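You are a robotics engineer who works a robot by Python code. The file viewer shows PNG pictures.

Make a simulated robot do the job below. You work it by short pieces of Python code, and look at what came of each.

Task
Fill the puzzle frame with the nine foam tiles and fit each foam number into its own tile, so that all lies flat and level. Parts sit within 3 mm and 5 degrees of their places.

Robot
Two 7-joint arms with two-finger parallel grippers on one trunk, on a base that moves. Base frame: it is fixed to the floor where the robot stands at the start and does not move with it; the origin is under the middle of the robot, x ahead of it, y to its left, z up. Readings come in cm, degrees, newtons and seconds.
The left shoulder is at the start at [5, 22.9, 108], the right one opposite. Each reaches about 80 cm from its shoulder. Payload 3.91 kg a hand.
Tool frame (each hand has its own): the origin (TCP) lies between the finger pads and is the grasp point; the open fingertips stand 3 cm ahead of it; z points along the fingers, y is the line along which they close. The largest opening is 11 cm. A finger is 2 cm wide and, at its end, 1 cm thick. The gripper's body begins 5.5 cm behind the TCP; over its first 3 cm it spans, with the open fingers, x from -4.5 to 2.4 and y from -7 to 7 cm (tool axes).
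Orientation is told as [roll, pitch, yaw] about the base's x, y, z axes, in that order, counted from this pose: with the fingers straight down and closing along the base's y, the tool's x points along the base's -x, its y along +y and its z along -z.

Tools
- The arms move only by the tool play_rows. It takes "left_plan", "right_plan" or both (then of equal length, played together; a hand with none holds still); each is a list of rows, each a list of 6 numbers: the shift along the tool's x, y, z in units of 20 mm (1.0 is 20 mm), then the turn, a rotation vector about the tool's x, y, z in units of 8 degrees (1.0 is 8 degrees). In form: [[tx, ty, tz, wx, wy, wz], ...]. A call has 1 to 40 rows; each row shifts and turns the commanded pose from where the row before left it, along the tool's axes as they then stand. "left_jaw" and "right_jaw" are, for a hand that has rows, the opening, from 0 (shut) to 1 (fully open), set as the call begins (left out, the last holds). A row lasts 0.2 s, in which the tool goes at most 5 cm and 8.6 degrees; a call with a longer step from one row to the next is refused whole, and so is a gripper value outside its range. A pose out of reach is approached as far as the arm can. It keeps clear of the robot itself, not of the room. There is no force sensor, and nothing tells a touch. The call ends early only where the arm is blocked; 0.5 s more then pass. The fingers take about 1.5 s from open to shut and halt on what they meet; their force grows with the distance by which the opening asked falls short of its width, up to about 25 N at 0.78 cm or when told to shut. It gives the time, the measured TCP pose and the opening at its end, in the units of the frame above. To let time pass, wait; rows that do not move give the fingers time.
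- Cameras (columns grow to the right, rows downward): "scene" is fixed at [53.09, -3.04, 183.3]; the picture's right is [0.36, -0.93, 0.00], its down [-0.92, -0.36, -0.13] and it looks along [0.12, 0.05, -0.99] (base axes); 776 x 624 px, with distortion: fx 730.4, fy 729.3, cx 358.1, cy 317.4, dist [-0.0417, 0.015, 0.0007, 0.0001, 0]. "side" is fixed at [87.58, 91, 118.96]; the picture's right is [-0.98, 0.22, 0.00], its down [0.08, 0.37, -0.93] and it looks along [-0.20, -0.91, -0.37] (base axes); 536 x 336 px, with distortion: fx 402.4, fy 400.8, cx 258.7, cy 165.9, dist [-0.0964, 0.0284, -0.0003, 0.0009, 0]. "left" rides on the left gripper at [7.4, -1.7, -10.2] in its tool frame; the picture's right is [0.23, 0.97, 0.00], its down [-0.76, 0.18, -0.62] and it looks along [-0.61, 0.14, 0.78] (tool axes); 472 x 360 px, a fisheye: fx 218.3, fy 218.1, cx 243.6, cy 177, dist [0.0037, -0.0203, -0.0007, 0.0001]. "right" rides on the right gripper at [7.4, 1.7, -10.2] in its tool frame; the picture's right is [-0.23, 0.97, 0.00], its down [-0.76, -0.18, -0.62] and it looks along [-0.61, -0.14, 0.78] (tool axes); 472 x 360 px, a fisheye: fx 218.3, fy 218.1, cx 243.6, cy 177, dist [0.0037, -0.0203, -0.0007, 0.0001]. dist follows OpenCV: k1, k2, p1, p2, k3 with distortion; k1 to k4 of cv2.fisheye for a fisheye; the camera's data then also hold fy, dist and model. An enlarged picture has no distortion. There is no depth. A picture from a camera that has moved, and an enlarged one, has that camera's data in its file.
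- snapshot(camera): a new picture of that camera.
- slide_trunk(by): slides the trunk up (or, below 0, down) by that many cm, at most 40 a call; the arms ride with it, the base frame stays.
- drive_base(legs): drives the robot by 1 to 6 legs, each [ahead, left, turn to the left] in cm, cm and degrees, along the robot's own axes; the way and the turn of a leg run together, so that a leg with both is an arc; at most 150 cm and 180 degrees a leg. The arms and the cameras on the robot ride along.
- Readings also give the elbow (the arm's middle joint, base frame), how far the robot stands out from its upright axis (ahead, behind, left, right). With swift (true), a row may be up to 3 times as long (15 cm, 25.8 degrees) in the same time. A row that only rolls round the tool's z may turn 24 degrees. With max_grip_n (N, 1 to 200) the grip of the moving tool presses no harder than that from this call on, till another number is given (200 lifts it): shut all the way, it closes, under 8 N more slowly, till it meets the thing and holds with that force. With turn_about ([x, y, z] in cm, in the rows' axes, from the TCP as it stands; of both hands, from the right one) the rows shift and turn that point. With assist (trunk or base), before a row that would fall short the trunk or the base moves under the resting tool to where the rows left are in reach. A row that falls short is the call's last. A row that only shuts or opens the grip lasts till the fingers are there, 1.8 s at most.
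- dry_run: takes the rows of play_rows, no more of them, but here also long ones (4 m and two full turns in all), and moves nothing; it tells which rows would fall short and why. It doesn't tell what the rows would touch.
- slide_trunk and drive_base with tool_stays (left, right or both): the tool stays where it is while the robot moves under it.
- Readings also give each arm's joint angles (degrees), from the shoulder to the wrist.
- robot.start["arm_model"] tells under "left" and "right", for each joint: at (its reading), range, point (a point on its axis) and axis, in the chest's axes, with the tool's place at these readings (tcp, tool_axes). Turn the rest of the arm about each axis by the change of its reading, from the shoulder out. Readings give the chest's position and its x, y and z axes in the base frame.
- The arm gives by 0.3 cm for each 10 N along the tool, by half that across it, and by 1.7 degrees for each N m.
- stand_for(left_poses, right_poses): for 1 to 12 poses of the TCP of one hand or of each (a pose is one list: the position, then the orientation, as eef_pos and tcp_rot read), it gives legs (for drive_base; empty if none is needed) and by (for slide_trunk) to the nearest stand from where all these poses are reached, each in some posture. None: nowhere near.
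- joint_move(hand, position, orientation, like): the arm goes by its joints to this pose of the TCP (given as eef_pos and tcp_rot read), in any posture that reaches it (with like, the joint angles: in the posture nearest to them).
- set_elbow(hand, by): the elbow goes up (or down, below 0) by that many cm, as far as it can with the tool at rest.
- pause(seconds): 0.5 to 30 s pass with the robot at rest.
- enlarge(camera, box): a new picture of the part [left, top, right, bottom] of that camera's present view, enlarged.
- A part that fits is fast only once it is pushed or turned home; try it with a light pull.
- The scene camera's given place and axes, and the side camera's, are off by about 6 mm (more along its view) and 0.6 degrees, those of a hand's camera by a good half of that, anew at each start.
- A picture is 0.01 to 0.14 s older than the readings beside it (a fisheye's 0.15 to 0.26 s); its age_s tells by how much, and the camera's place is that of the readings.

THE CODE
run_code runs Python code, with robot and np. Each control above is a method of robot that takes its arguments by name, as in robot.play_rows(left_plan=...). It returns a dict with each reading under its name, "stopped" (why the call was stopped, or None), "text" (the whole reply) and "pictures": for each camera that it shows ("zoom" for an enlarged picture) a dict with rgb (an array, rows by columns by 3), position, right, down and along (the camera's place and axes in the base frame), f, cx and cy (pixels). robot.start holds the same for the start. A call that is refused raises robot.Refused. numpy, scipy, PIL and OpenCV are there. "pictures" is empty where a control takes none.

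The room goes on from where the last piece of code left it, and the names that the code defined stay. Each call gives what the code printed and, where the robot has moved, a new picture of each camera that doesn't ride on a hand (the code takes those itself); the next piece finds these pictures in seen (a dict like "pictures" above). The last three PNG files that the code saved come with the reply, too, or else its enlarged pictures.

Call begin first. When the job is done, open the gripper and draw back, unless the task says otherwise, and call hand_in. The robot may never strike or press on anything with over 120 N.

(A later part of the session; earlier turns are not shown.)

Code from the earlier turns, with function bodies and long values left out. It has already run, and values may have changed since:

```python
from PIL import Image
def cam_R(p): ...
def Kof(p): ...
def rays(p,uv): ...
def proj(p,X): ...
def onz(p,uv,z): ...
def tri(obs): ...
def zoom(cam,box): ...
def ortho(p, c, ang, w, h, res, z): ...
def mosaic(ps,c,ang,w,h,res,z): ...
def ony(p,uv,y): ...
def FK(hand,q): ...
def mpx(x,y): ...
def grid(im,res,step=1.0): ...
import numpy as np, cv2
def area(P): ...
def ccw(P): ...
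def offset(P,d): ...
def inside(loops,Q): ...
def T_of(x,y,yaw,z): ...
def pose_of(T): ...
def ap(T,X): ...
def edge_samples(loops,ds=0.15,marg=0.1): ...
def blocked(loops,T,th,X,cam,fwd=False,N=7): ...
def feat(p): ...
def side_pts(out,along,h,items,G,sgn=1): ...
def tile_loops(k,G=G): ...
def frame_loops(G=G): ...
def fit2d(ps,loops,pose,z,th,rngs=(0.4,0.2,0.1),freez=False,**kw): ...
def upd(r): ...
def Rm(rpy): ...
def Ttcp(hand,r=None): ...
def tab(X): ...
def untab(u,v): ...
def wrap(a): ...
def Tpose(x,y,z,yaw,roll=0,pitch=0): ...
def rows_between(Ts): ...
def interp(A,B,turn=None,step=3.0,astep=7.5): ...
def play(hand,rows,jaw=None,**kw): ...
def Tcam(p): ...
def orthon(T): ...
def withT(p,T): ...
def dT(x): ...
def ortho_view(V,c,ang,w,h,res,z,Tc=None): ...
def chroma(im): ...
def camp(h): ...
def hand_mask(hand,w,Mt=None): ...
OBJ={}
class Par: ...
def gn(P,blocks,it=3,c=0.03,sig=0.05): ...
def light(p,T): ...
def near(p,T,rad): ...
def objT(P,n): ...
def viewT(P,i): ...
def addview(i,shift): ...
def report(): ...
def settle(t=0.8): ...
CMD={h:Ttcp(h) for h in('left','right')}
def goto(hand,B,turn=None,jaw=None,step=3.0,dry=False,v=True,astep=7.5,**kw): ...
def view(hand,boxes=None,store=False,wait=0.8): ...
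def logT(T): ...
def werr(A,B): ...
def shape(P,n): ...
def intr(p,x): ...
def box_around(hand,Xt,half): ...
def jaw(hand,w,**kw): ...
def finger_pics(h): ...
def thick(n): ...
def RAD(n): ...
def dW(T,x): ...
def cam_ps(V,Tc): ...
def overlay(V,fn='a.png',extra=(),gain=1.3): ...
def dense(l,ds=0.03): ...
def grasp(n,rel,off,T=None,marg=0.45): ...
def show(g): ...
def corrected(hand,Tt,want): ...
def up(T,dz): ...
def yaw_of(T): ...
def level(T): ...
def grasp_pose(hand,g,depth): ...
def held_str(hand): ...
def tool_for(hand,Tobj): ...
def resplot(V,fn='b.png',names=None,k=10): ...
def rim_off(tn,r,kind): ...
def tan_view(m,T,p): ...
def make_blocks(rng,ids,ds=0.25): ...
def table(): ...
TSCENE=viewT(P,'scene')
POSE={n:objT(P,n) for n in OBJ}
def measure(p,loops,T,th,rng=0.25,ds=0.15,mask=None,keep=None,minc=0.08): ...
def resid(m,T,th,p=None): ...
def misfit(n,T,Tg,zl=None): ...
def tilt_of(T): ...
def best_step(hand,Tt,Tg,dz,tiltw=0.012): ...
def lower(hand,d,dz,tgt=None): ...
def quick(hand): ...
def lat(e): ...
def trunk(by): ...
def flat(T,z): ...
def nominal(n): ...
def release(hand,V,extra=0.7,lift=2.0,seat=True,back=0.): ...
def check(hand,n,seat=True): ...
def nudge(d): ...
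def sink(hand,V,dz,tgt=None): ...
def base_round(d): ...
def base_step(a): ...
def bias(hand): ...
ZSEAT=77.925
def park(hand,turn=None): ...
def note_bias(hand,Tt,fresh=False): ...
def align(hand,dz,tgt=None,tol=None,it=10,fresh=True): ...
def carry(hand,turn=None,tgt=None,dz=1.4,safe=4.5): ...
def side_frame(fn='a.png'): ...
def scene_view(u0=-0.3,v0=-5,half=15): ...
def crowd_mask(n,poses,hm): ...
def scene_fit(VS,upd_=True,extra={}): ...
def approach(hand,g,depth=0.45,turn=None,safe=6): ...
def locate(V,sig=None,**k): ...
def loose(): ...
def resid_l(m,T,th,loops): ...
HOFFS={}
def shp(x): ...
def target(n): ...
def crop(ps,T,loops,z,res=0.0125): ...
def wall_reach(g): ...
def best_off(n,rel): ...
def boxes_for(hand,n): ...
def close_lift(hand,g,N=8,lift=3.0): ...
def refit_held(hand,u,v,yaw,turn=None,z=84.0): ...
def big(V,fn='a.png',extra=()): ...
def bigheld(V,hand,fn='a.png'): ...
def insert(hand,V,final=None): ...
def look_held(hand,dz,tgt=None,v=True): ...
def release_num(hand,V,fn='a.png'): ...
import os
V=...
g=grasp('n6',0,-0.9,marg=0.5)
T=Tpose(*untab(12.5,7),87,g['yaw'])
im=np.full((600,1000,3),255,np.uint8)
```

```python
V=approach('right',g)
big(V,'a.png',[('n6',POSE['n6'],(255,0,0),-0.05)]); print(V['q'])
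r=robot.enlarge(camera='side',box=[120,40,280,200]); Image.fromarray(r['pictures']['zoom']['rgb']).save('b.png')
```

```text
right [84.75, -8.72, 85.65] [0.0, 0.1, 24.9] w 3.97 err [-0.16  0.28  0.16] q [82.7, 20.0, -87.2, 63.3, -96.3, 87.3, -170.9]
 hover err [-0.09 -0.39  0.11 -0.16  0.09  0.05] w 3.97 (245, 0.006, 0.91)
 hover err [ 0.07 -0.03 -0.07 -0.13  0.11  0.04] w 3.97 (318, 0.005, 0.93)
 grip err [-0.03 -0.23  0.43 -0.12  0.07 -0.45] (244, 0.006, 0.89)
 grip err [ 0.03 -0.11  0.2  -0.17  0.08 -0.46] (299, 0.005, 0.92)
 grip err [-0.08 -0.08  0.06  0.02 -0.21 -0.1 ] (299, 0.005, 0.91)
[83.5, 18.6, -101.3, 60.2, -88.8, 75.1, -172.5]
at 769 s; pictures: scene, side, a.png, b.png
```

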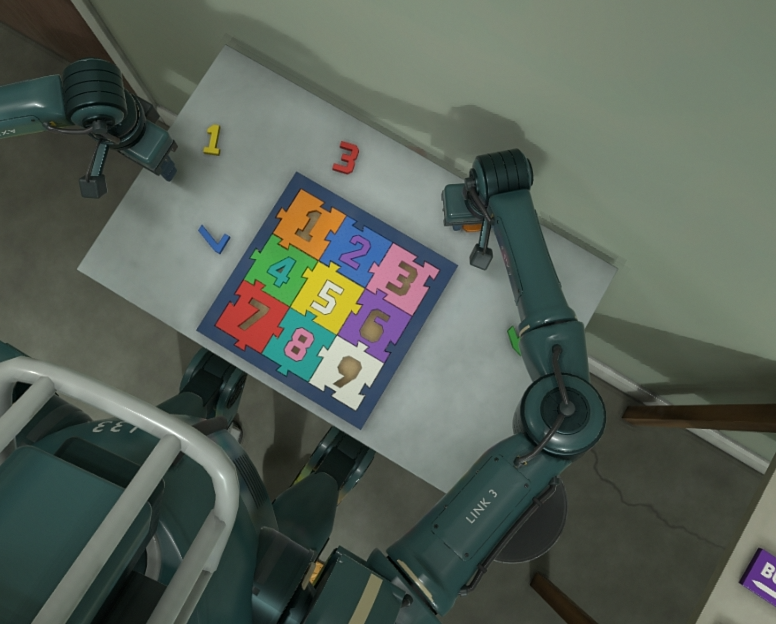

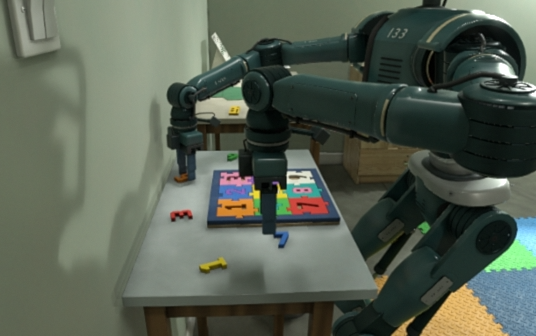

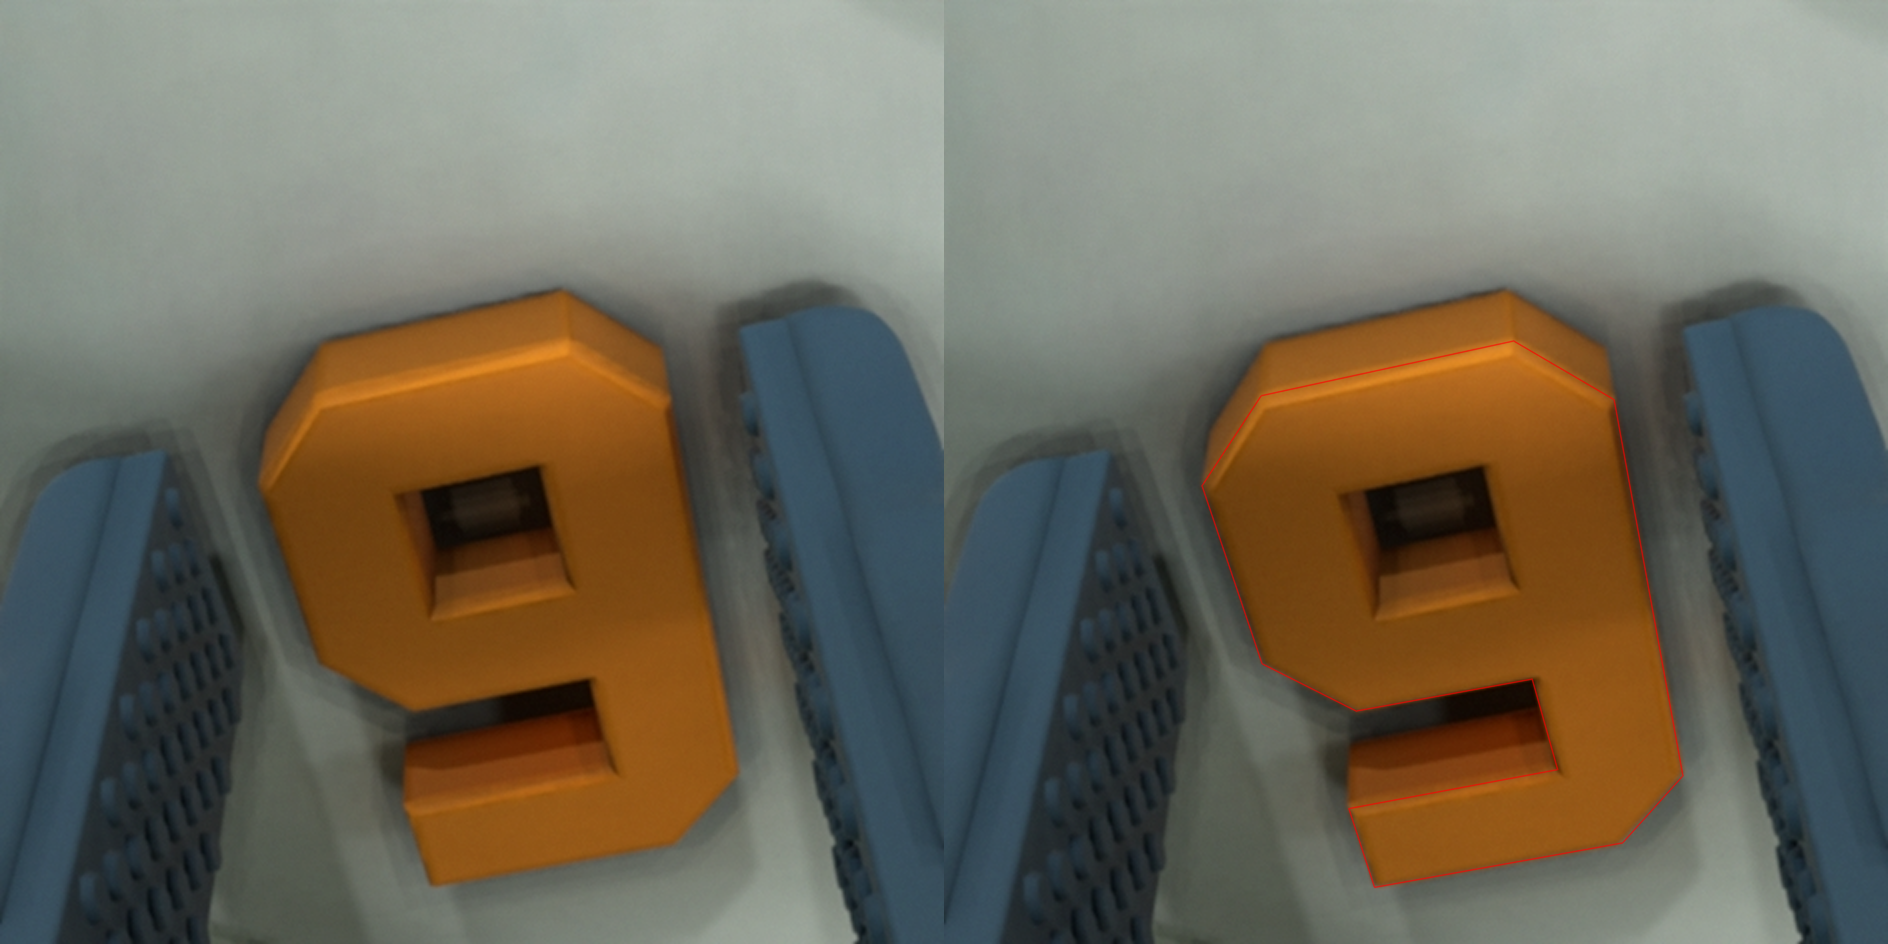

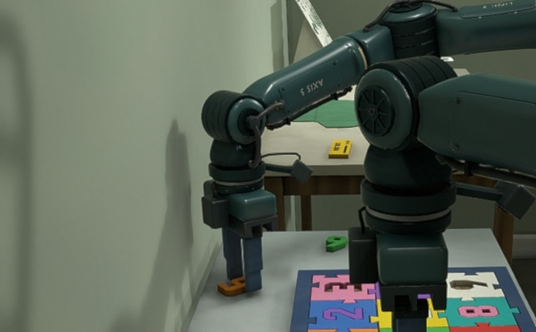

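```python
V=close_lift('right',g,lift=3); os.remove('c.png')
goto('right',Tpose(*untab(12.5,7),85.5,g['yaw']-10))
V=carry('right',dz=1.4); bigheld(V,'right'); print(V['m'],V['e'].round(3))
```

```text
closed 3.0 2.98 expected 2.97
  n6 in hand at [-0.991  0.046  2.44 ] tilt [-0.3  -0.04] (168, 0.007, 0.83) vs plan [ 0.05 -0.1  -0.13]
  after lift shift [ 0.01  0.01  0.   -0.19 -0.22 -0.08] w 2.98 (168, 0.005, 1.0)
right [76.28, -7.22, 85.9] [-0.5, -0.2, 14.5] w 2.98 err [-0.24  0.27  0.4 ] q [91.1, 30.8, -100.5, 91.4, -89.8, 80.0, -143.4]
right [63.63, -0.46, 85.3] [-0.5, -0.1, -10.8] w 2.98 err [-0.2   0.32  0.44] q [89.9, 30.7, -101.2, 118.7, -95.6, 80.7, -90.1]
 cam [ 0.1   0.05 -0.01 -0.04  0.01  0.01] {'t1': (13, 0.005, 0.92), 't3': (17, 0.007, 0.94), 't6': (43, 0.006, 1.0), 't9': (150, 0.014, 0.71), 'n9': (32, 0.01, 0.78), 'f': (136, 0.005, 1.0), 'n6': (167, 0.014, 0.83)}
 dz 1.40 misfit 0.348 err [ 0.023  0.327  0.227  0.051 -0.004 -0.458] shift [ 0.03 -0.   -0.   -0.   -0.33  0.07] (167, 0.014, 0.83)
   arm [-0.2 -0.4 -0.2  0.   0.   0.5]
 dz 1.40 misfit 0.060 err [ 0.04   0.015  0.027  0.044  0.05  -0.471] shift [ 0.03 -0.   -0.01 -0.01 -0.31  0.09] (167, 0.013, 0.84)
   arm [-0.1 -0.1 -0.   0.   0.   0.5]
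 dz 1.40 misfit 0.078 err [ 0.008 -0.059  0.022  0.002 -0.006 -0.451] shift [ 0.03 -0.01 -0.01 -0.01 -0.32  0.08] (167, 0.014, 0.83)
   arm [ 0.1 -0.   0.   0.   0.   0.5]
 dz 1.40 misfit 0.115 err [ 0.101 -0.019  0.023  0.038  0.029 -0.462] shift [ 0.03 -0.01 -0.01 -0.01 -0.33  0.07] (167, 0.014, 0.83)
   base [-0.1  0. ]
 dz 1.40 misfit 0.030 err [ 0.001 -0.012  0.021  0.05  -0.035 -0.454] shift [ 0.03 -0.   -0.01 -0.01 -0.32  0.1 ] (167, 0.013, 0.85)
0.030262001327569354 [ 0.001 -0.012  0.021  0.05  -0.035 -0.454]
at 784 s; pictures: scene, side, a.png
```

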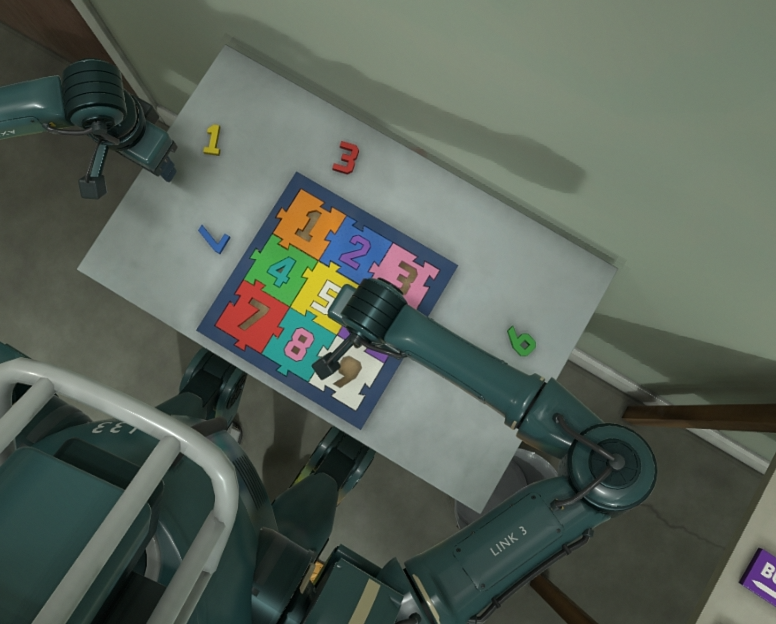

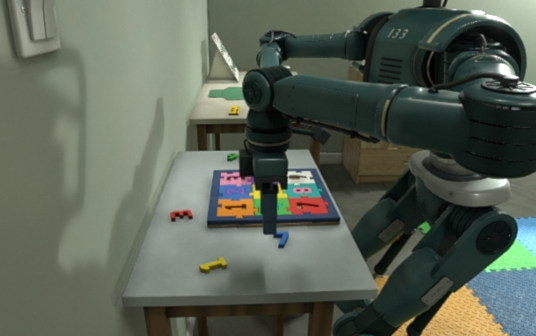

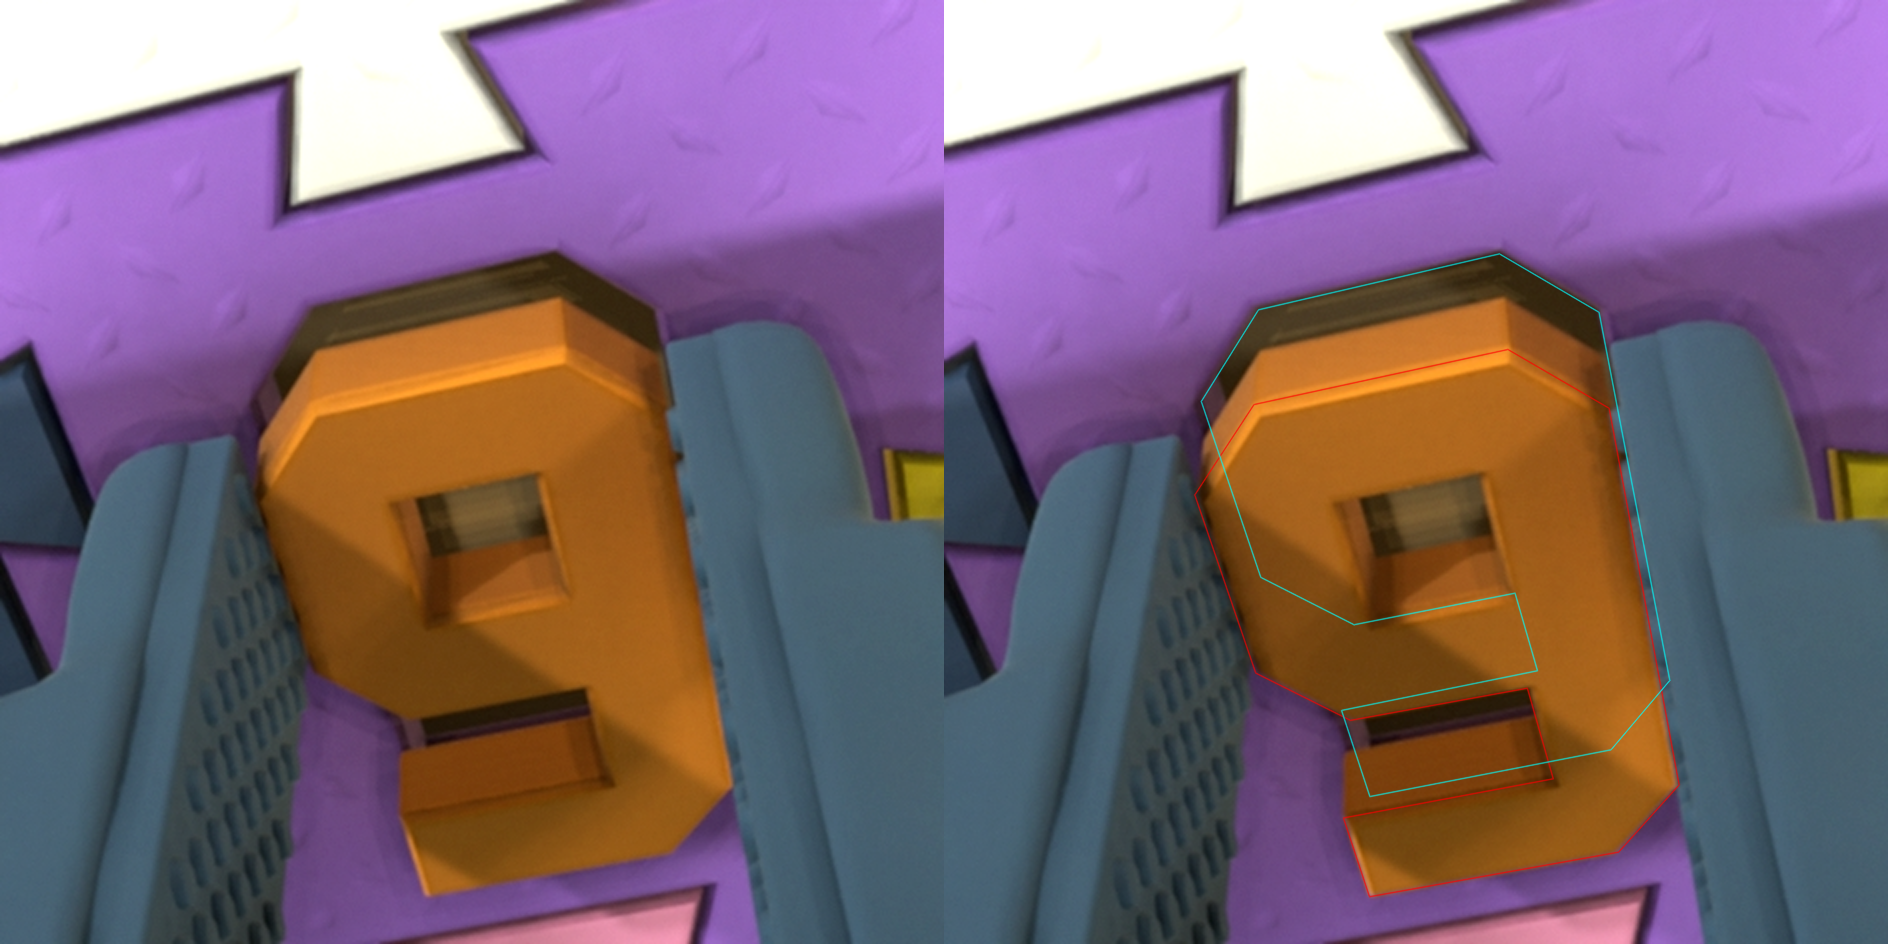

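```python
goto('right',dW(CMD['right'],np.r_[0,0,0,0,0,0.35]),v=False,step=0.5)
V=align('right',1.4); print(V['m'],V['e'].round(3))
if V['m']<0.025:
    V=insert('right',V); print(V['ok'])
    if V['ok']: V=release_num('right',V,'a.png')
    else: bigheld(V,'right','b.png')
```

```text
cam [ 0.01 -0.07  0.03 -0.11  0.02 -0.  ] {'t1': (12, 0.008, 1.0), 't3': (16, 0.009, 1.0), 't6': (37, 0.004, 1.0), 't9': (142, 0.017, 0.67), 'n9': (30, 0.008, 0.8), 'f': (128, 0.004, 1.0), 'n6': (167, 0.014, 0.86)}
 dz 1.40 misfit 0.008 err [0.007 0.001 0.026 0.049 0.028 0.029] shift [ 0.03 -0.   -0.01 -0.01 -0.31  0.08] (167, 0.014, 0.86)
0.007615407898538196 [0.007 0.001 0.026 0.049 0.028 0.029]
 dz 0.80 misfit 0.029 err [ 0.028  0.001 -0.04   0.046  0.066  0.039] shift [-0.04 -0.    0.   -0.01  0.69  0.37] (73, 0.004, 1.0)
 dz 0.60 misfit 0.021 err [ 0.02   0.005 -0.035  0.049  0.072  0.037] shift [-0.03 -0.01 -0.   -0.    0.48  0.38] (73, 0.004, 1.0)
True
at 791 s; pictures: scene, side, a.png
```

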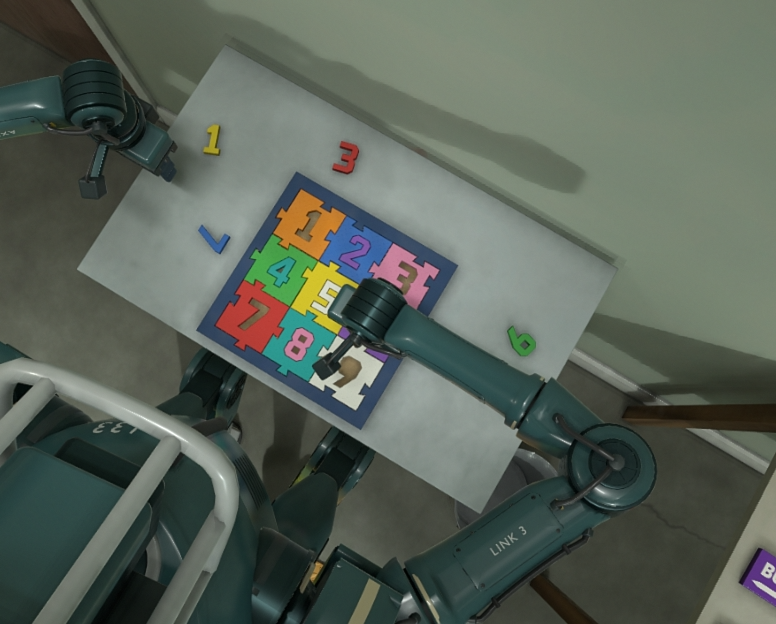

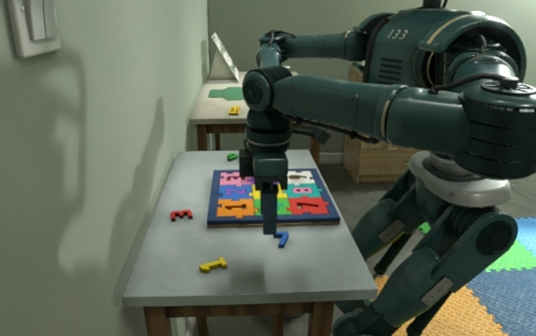

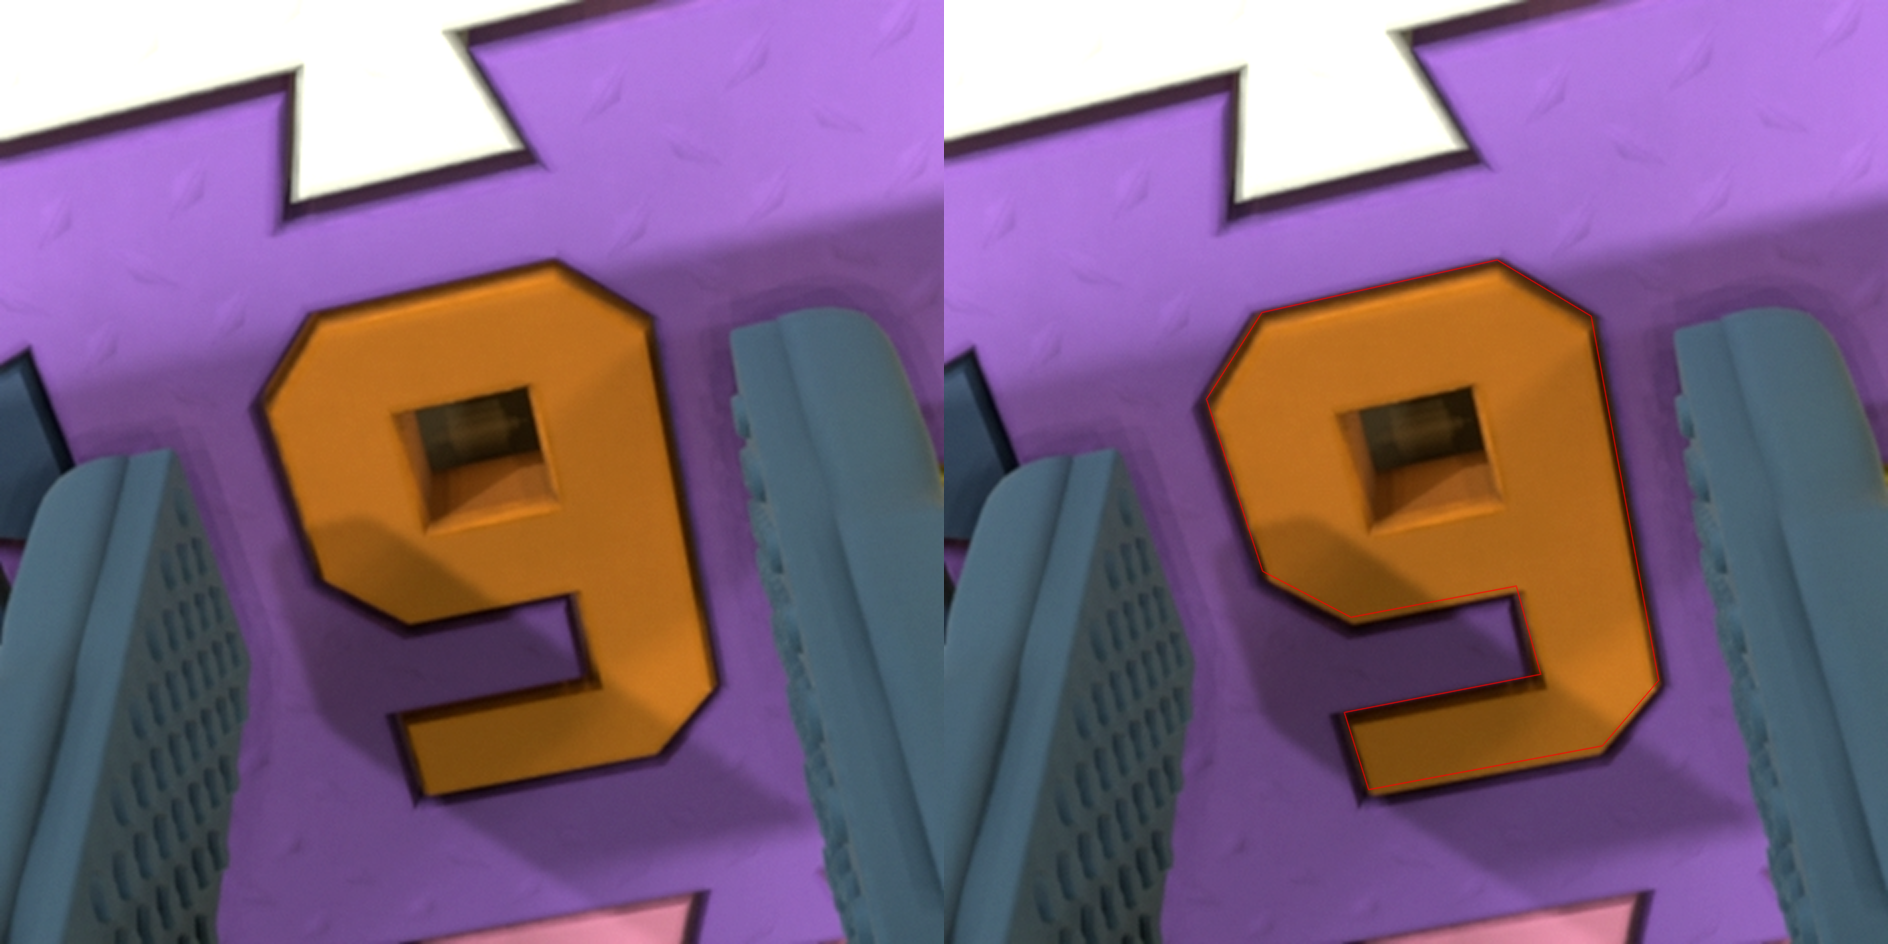

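```python
goto('right',up(CMD['right'],6),v=False); park('right')
VS=scene_view()
Image.fromarray(mosaic(cam_ps(VS,TSCENE),POSE['f'][:2,3],pose_of(POSE['f'])[2],29,29,0.025,ZSEAT)).save('b.png')
```

```text
right [63.33, -22.61, 89.55] [-0.1, 0.2, -10.8] w 3.85 err [-0.41  0.47  0.55] q [96.8, 68.9, -100.5, 118.4, -89.6, 85.3, -129.3]
at 794 s; pictures: scene, side, b.png
```

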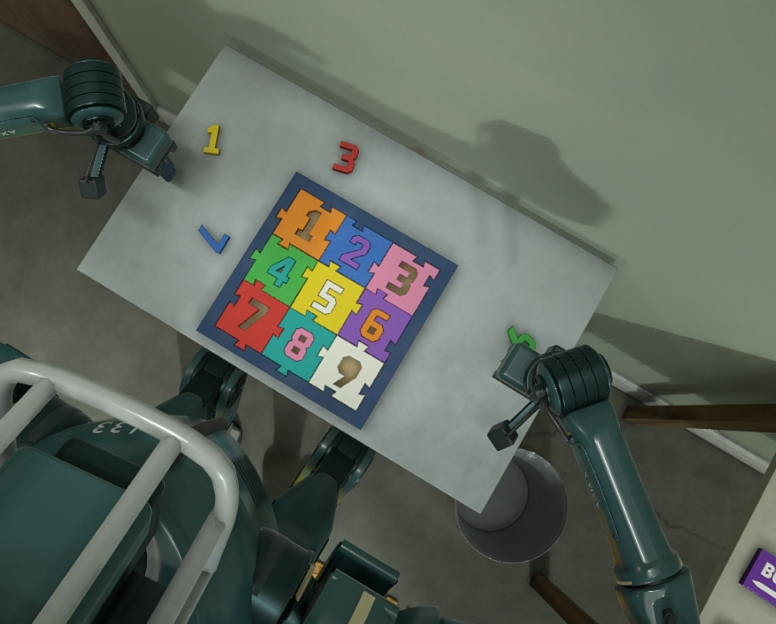

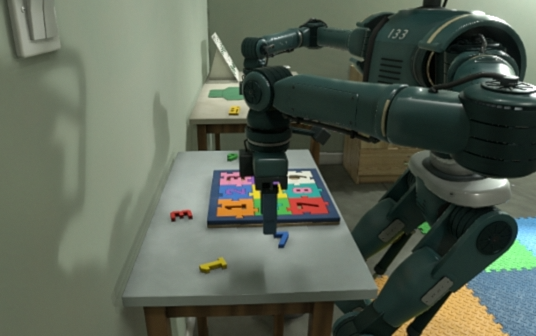

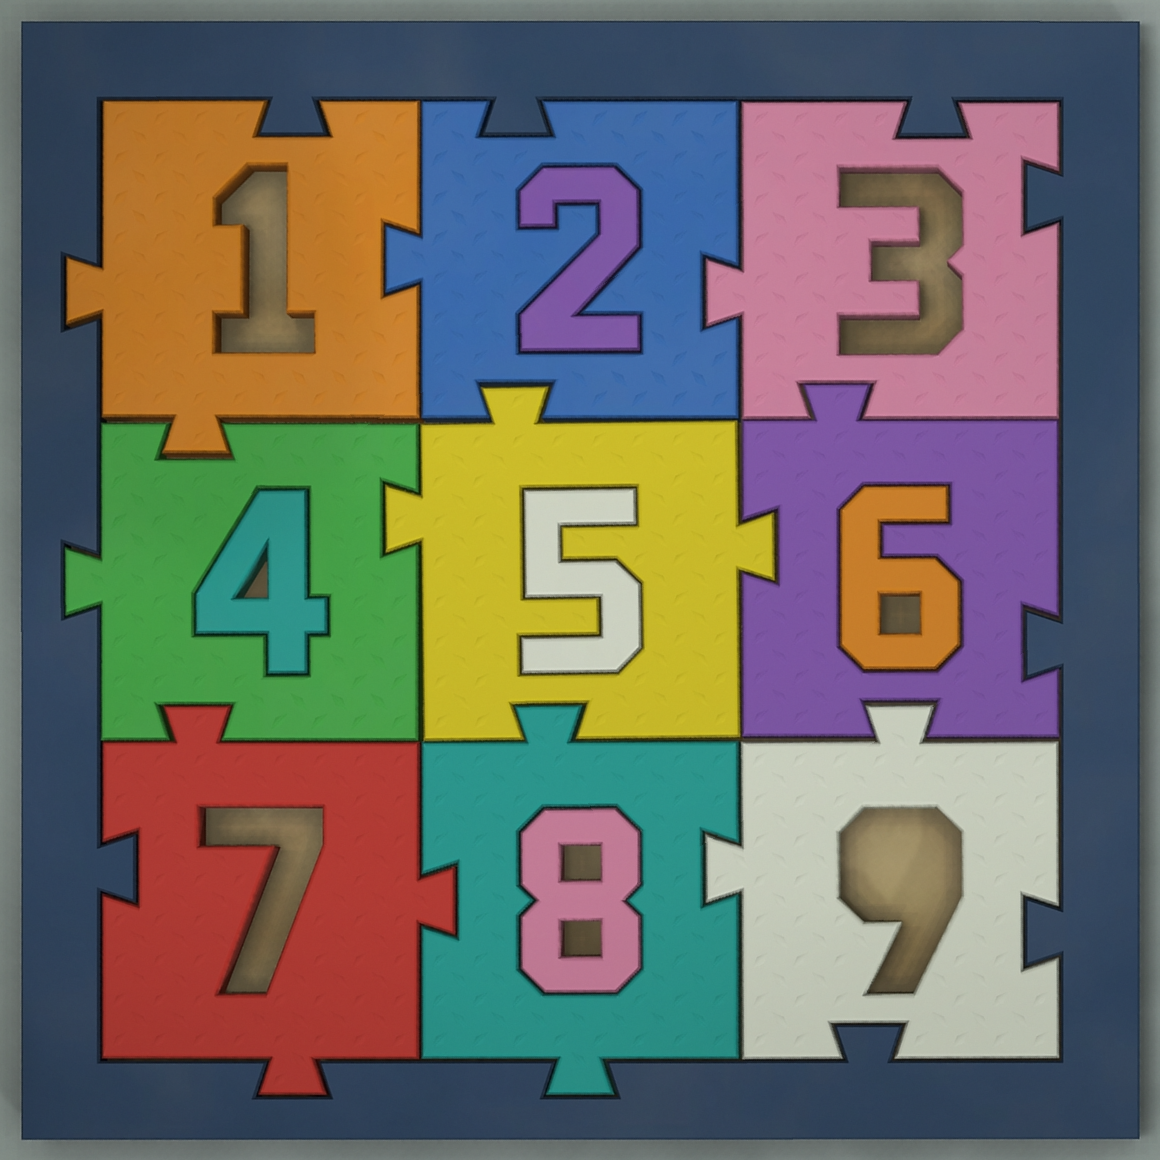

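```python
scene_fit(VS,upd_=False)
side_frame('a.png')
```

```text
frame seen off by [ 0.008 -0.     0.001  0.002 -0.003  0.019]
t2 scene [ 0.022  0.005 -0.081] kept [ 0.031  0.008 -0.061] None
t4 scene [ 0.024  0.016 -0.011] kept [0.029 0.016 0.009] None
t1 scene [ 0.03  -0.012 -0.214] kept [ 0.03  -0.017 -0.176] (110, 0.003, 1.0)
t5 scene [-0.05   0.032 -0.256] kept [-0.041  0.032 -0.237] None
t3 scene [-0.016 -0.012 -0.066] kept [-0.015 -0.001 -0.169] (106, 0.014, 1.0)
t6 scene [-0.023  0.017  0.004] kept [-0.012  0.017  0.023] None
t7 scene [-0.002 -0.005 -0.159] kept [ 0.007 -0.004 -0.191] (83, 0.007, 1.0)
t9 scene [-0.03   0.011 -0.372] kept [-0.03   0.01  -0.355] (71, 0.004, 1.0)
t8 scene [-0.012  0.014 -0.139] kept [-0.004  0.011 -0.12 ] None
n5 scene [-0.008  0.    -0.019] kept [0. 0. 0.] None
n2 scene [-0.009 -0.002 -0.019] kept [0. 0. 0.] None
n4 scene [-0.006 -0.    -0.019] kept [0. 0. 0.] None
n8 scene [-0.008  0.003 -0.019] kept [0. 0. 0.] None
n6 scene [-0.011  0.001 -0.019] kept [0. 0. 0.] None
at 794 s; pictures: a.png
```

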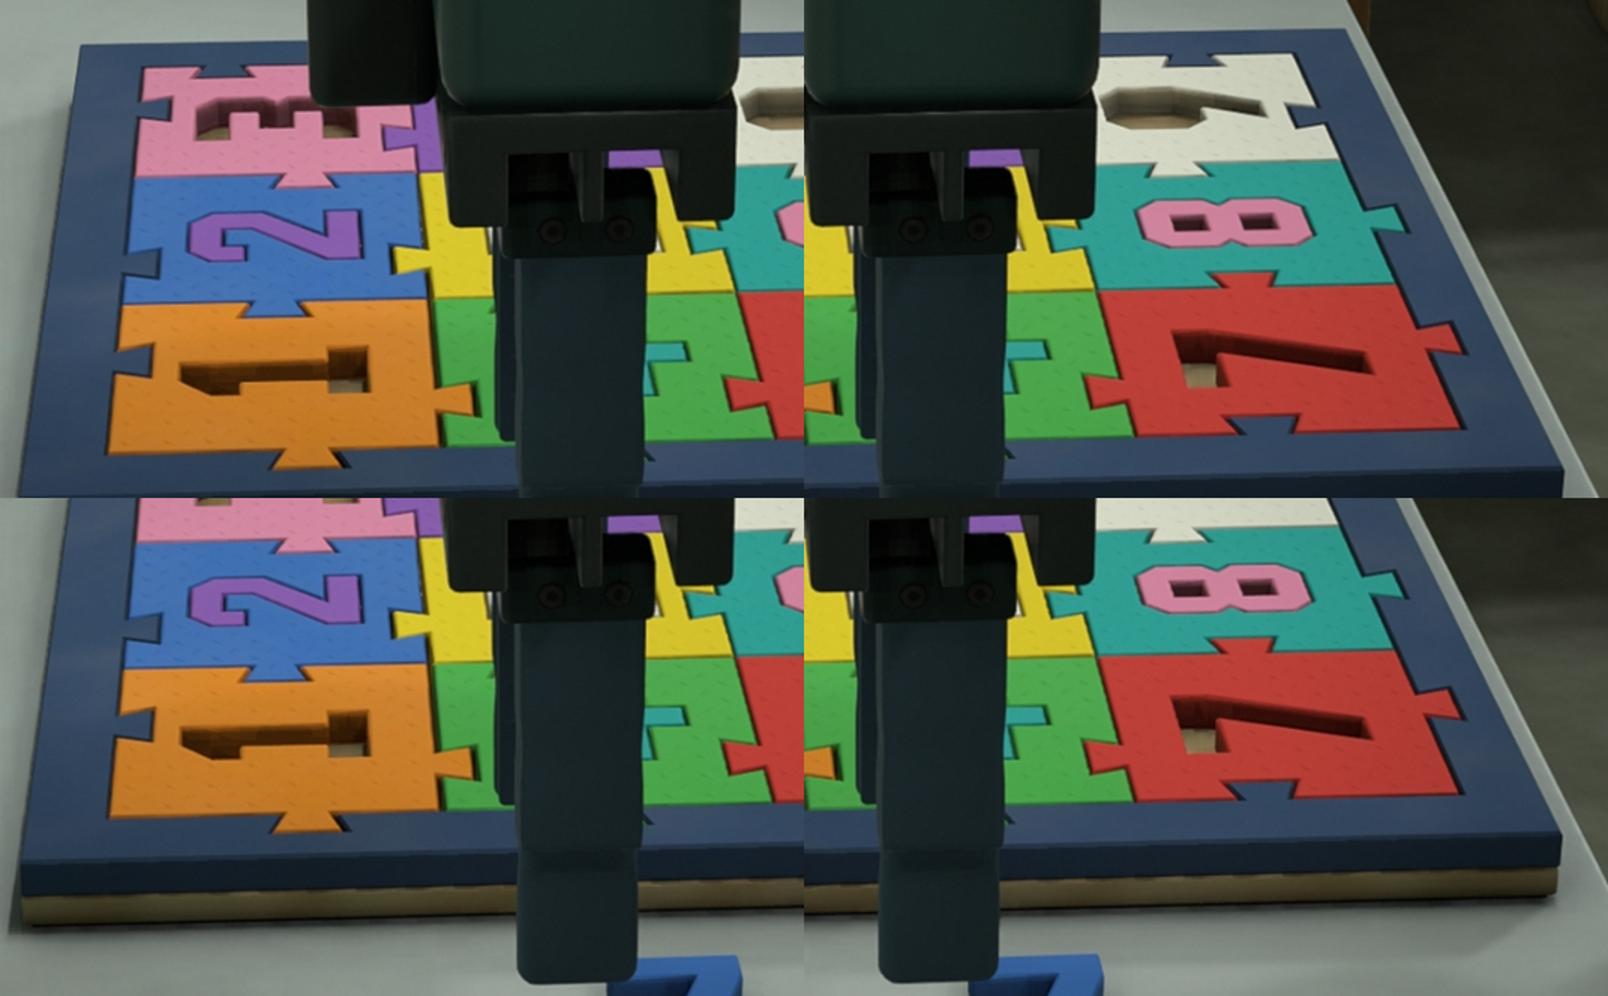

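```python
for off in (-0.3,-0.2,-0.1,0,0.1): show(grasp('n9',-90,off,marg=0.5))
g=grasp('n9',-90,-0.1,marg=0.5); print(wall_reach(g))
V=approach('right',g,turn=-196)
big(V,'a.png',[('n9',POSE['n9'],(255,0,0),-0.05)])
```

```text
n9 rel -90 w 4.59 overlap [-0.01  0.45] safe 0.0 room {} hand yaw 154.2 at [27.491  3.821]
n9 rel -90 w 4.59 overlap [-0.01  0.35] safe 0.0 room {} hand yaw 154.2 at [27.464  3.724]
n9 rel -90 w 4.59 overlap [-0.02  0.25] safe 0.0 room {} hand yaw 154.2 at [27.436  3.628]
n9 rel -90 w 4.59 overlap [-0.12  0.15] safe 0.0 room {} hand yaw 154.2 at [27.408  3.532]
n9 rel -90 w 4.59 overlap [-0.22  0.05] safe 0.0 room {} hand yaw 154.2 at [27.38   3.436]
13.480043265694013
right [70.16, -21.38, 85.95] [0.2, 0.0, 152.6] w 5.59 err [-0.57  0.23  0.46] q [90.0, 56.2, -99.9, 103.2, -92.5, 80.5, 65.2]
 hover err [-0.58 -0.06  0.07  0.29  0.19 -0.39] w 5.59 (327, 0.008, 0.99)
 hover err [-0.05 -0.06  0.02  0.25  0.16 -0.41] w 5.59 (292, 0.008, 0.99)
 grip err [-0.04 -0.01 -0.12  0.26  0.05 -0.42] (269, 0.007, 1.0)
at 805 s; pictures: scene, side, a.png
```

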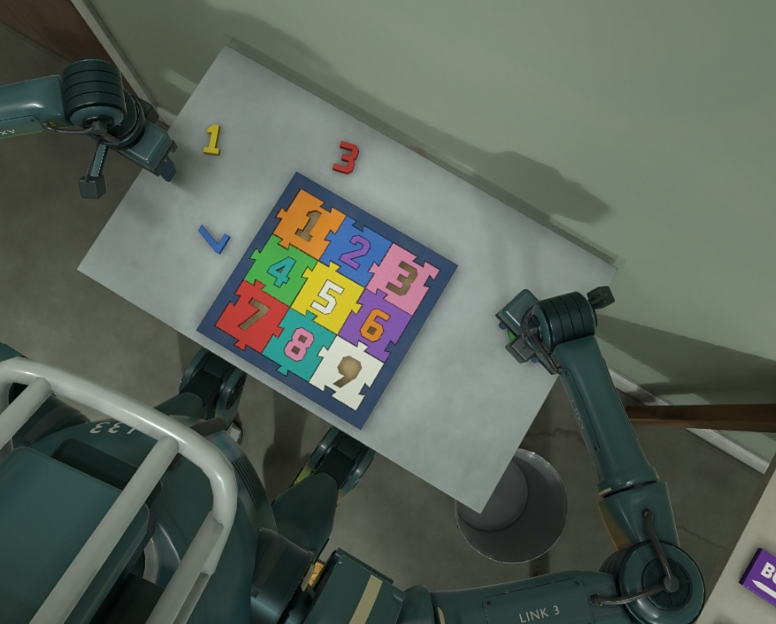

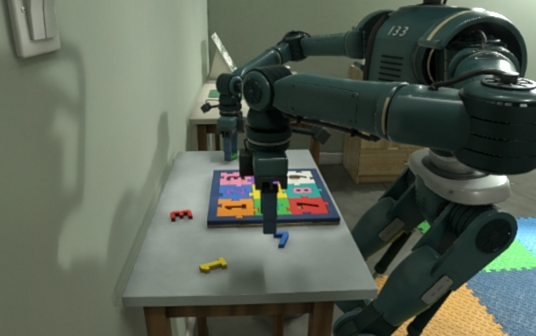

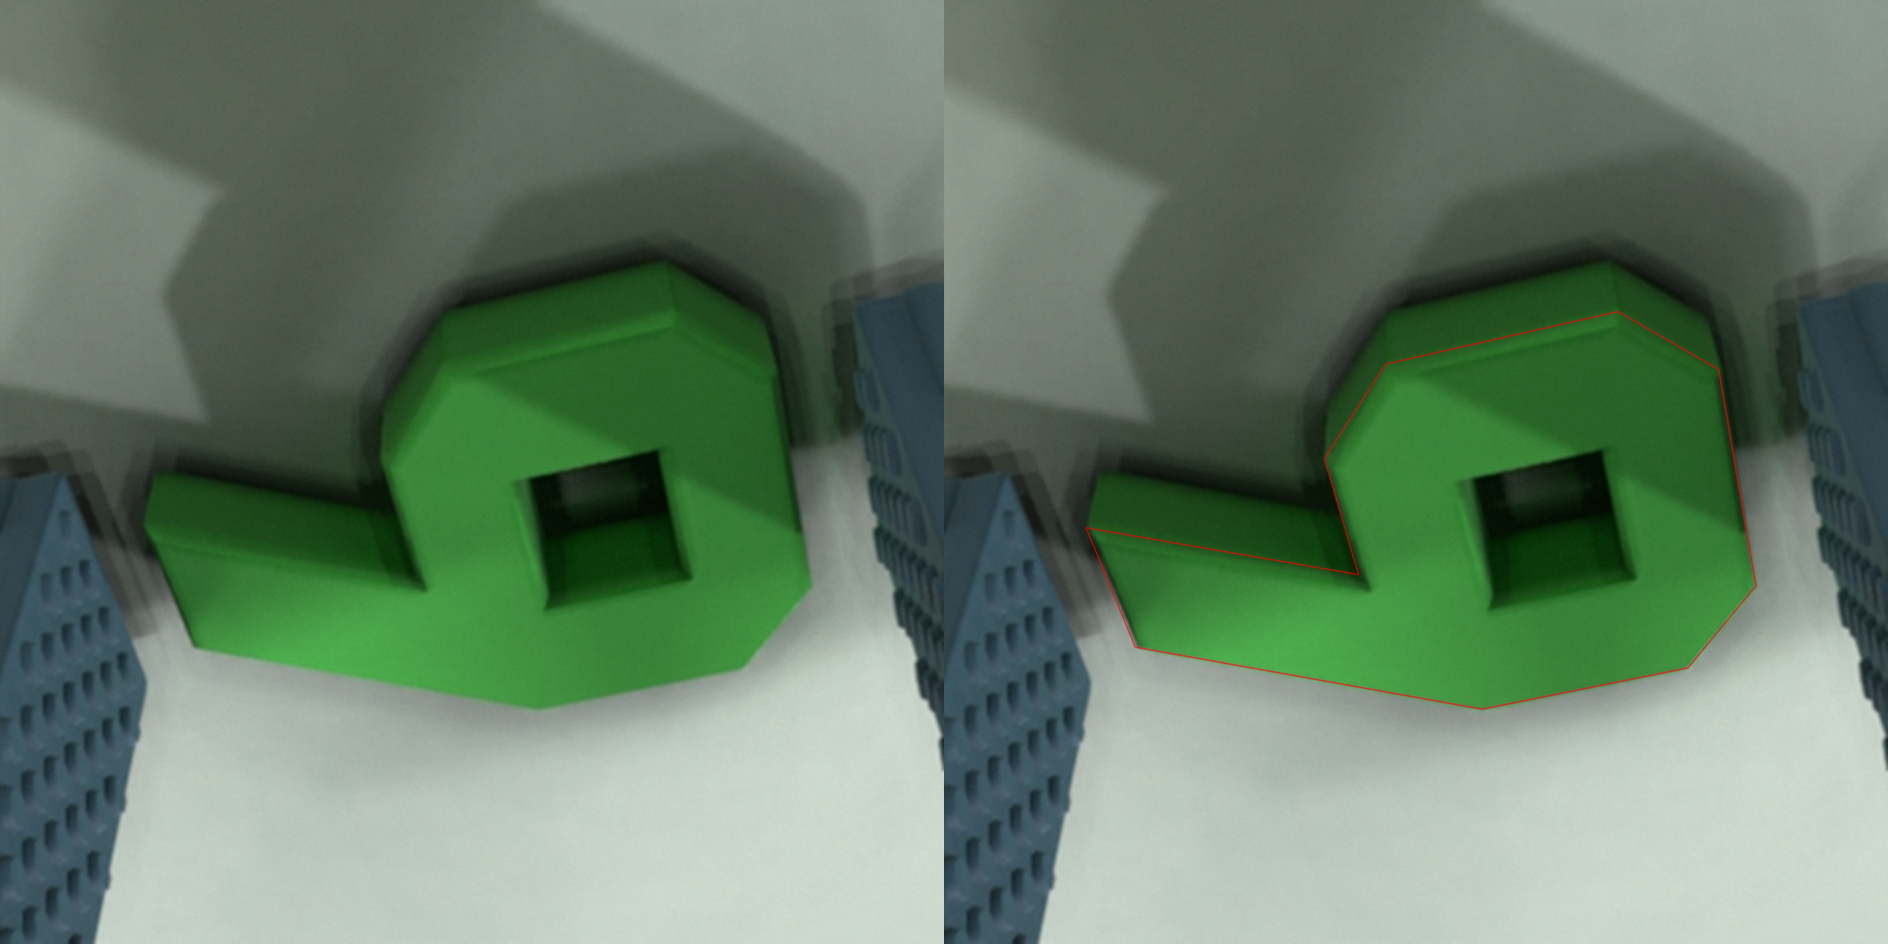

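```python
V=close_lift('right',g,lift=4); os.remove('c.png')
V=carry('right',turn=106,dz=1.4); bigheld(V,'right'); print(V['m'],V['e'].round(3))
```

```text
closed 4.57 4.57 expected 4.59
  n9 in hand at [-0.072  0.048  2.486] tilt [-0.29 -0.25] (191, 0.007, 0.99) vs plan [ 0.02 -0.04 -0.34]
  after lift shift [-0.04  0.02  0.04  0.71 -0.1  -0.03] w 4.57 (190, 0.007, 0.97)
right [56.81, 1.09, 85.31] [0.1, -0.4, -101.9] w 4.57 err [-0.11  0.55  0.4 ] q [89.9, 29.4, -103.3, 130.9, -98.8, 80.4, 14.7]
 cam [-0.    0.03 -0.13 -0.01 -0.11 -0.17] {'t3': (27, 0.005, 0.96), 't9': (17, 0.007, 1.0), 'f': (258, 0.004, 1.0), 'n9': (191, 0.007, 1.0)}
 dz 1.40 misfit 0.568 err [ 0.499  0.229  0.114 -0.178 -0.3   -0.455] shift [ 0.   -0.01  0.   -0.01 -0.51 -0.12] (191, 0.007, 1.0)
   arm [-0.6  0.1 -0.1  0.   0.   0.5]
 dz 1.40 misfit 0.176 err [ 0.01   0.177  0.048 -0.13  -0.296  0.007] shift [ 0.02  0.   -0.   -0.03 -0.94  0.06] (190, 0.007, 0.99)
   arm [-0.2 -0.2 -0.   0.   0.   0. ]
 dz 1.40 misfit 0.039 err [-0.007 -0.035  0.055 -0.188 -0.3    0.018] shift [ 0.01 -0.   -0.   -0.03 -0.53  0.19] (190, 0.007, 1.0)
   arm [ 0.1 -0.  -0.1  0.   0.   0. ]
 dz 1.40 misfit 0.145 err [ 0.137  0.022 -0.107 -0.138 -0.302  0.037] shift [ 0.   -0.    0.   -0.   -0.08  0.26] (74, 0.007, 1.0)
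   arm [-0.1 -0.1  0.1  0.   0.   0. ]
 dz 1.40 misfit 0.140 err [ 0.077 -0.109 -0.01  -0.201 -0.278  0.012] shift [ 0.   -0.01 -0.   -0.03  0.03  0.32] (97, 0.006, 1.0)
   base [-0.1  0.1]
 dz 1.40 misfit 0.028 err [ 0.013 -0.018 -0.021 -0.127 -0.313  0.025] shift [ 0.   -0.   -0.   -0.01 -0.08  0.28] (74, 0.006, 1.0)
   arm [-0.2 -0.1  0.   0.   0.   0. ]
 dz 1.40 misfit 0.234 err [-0.14  -0.188 -0.025 -0.144 -0.289  0.008] shift [ 0.01 -0.01 -0.   -0.03 -0.47  0.32] (166, 0.006, 1.0)
   base [0.1 0.2]
 dz 1.40 misfit 0.014 err [-0.012 -0.008 -0.029 -0.14  -0.335  0.05 ] shift [ 0.   -0.   -0.   -0.01 -0.08  0.29] (74, 0.007, 1.0)
0.014461773979990067 [-0.012 -0.008 -0.029 -0.14  -0.335  0.05 ]
at 827 s; pictures: scene, side, a.png
```

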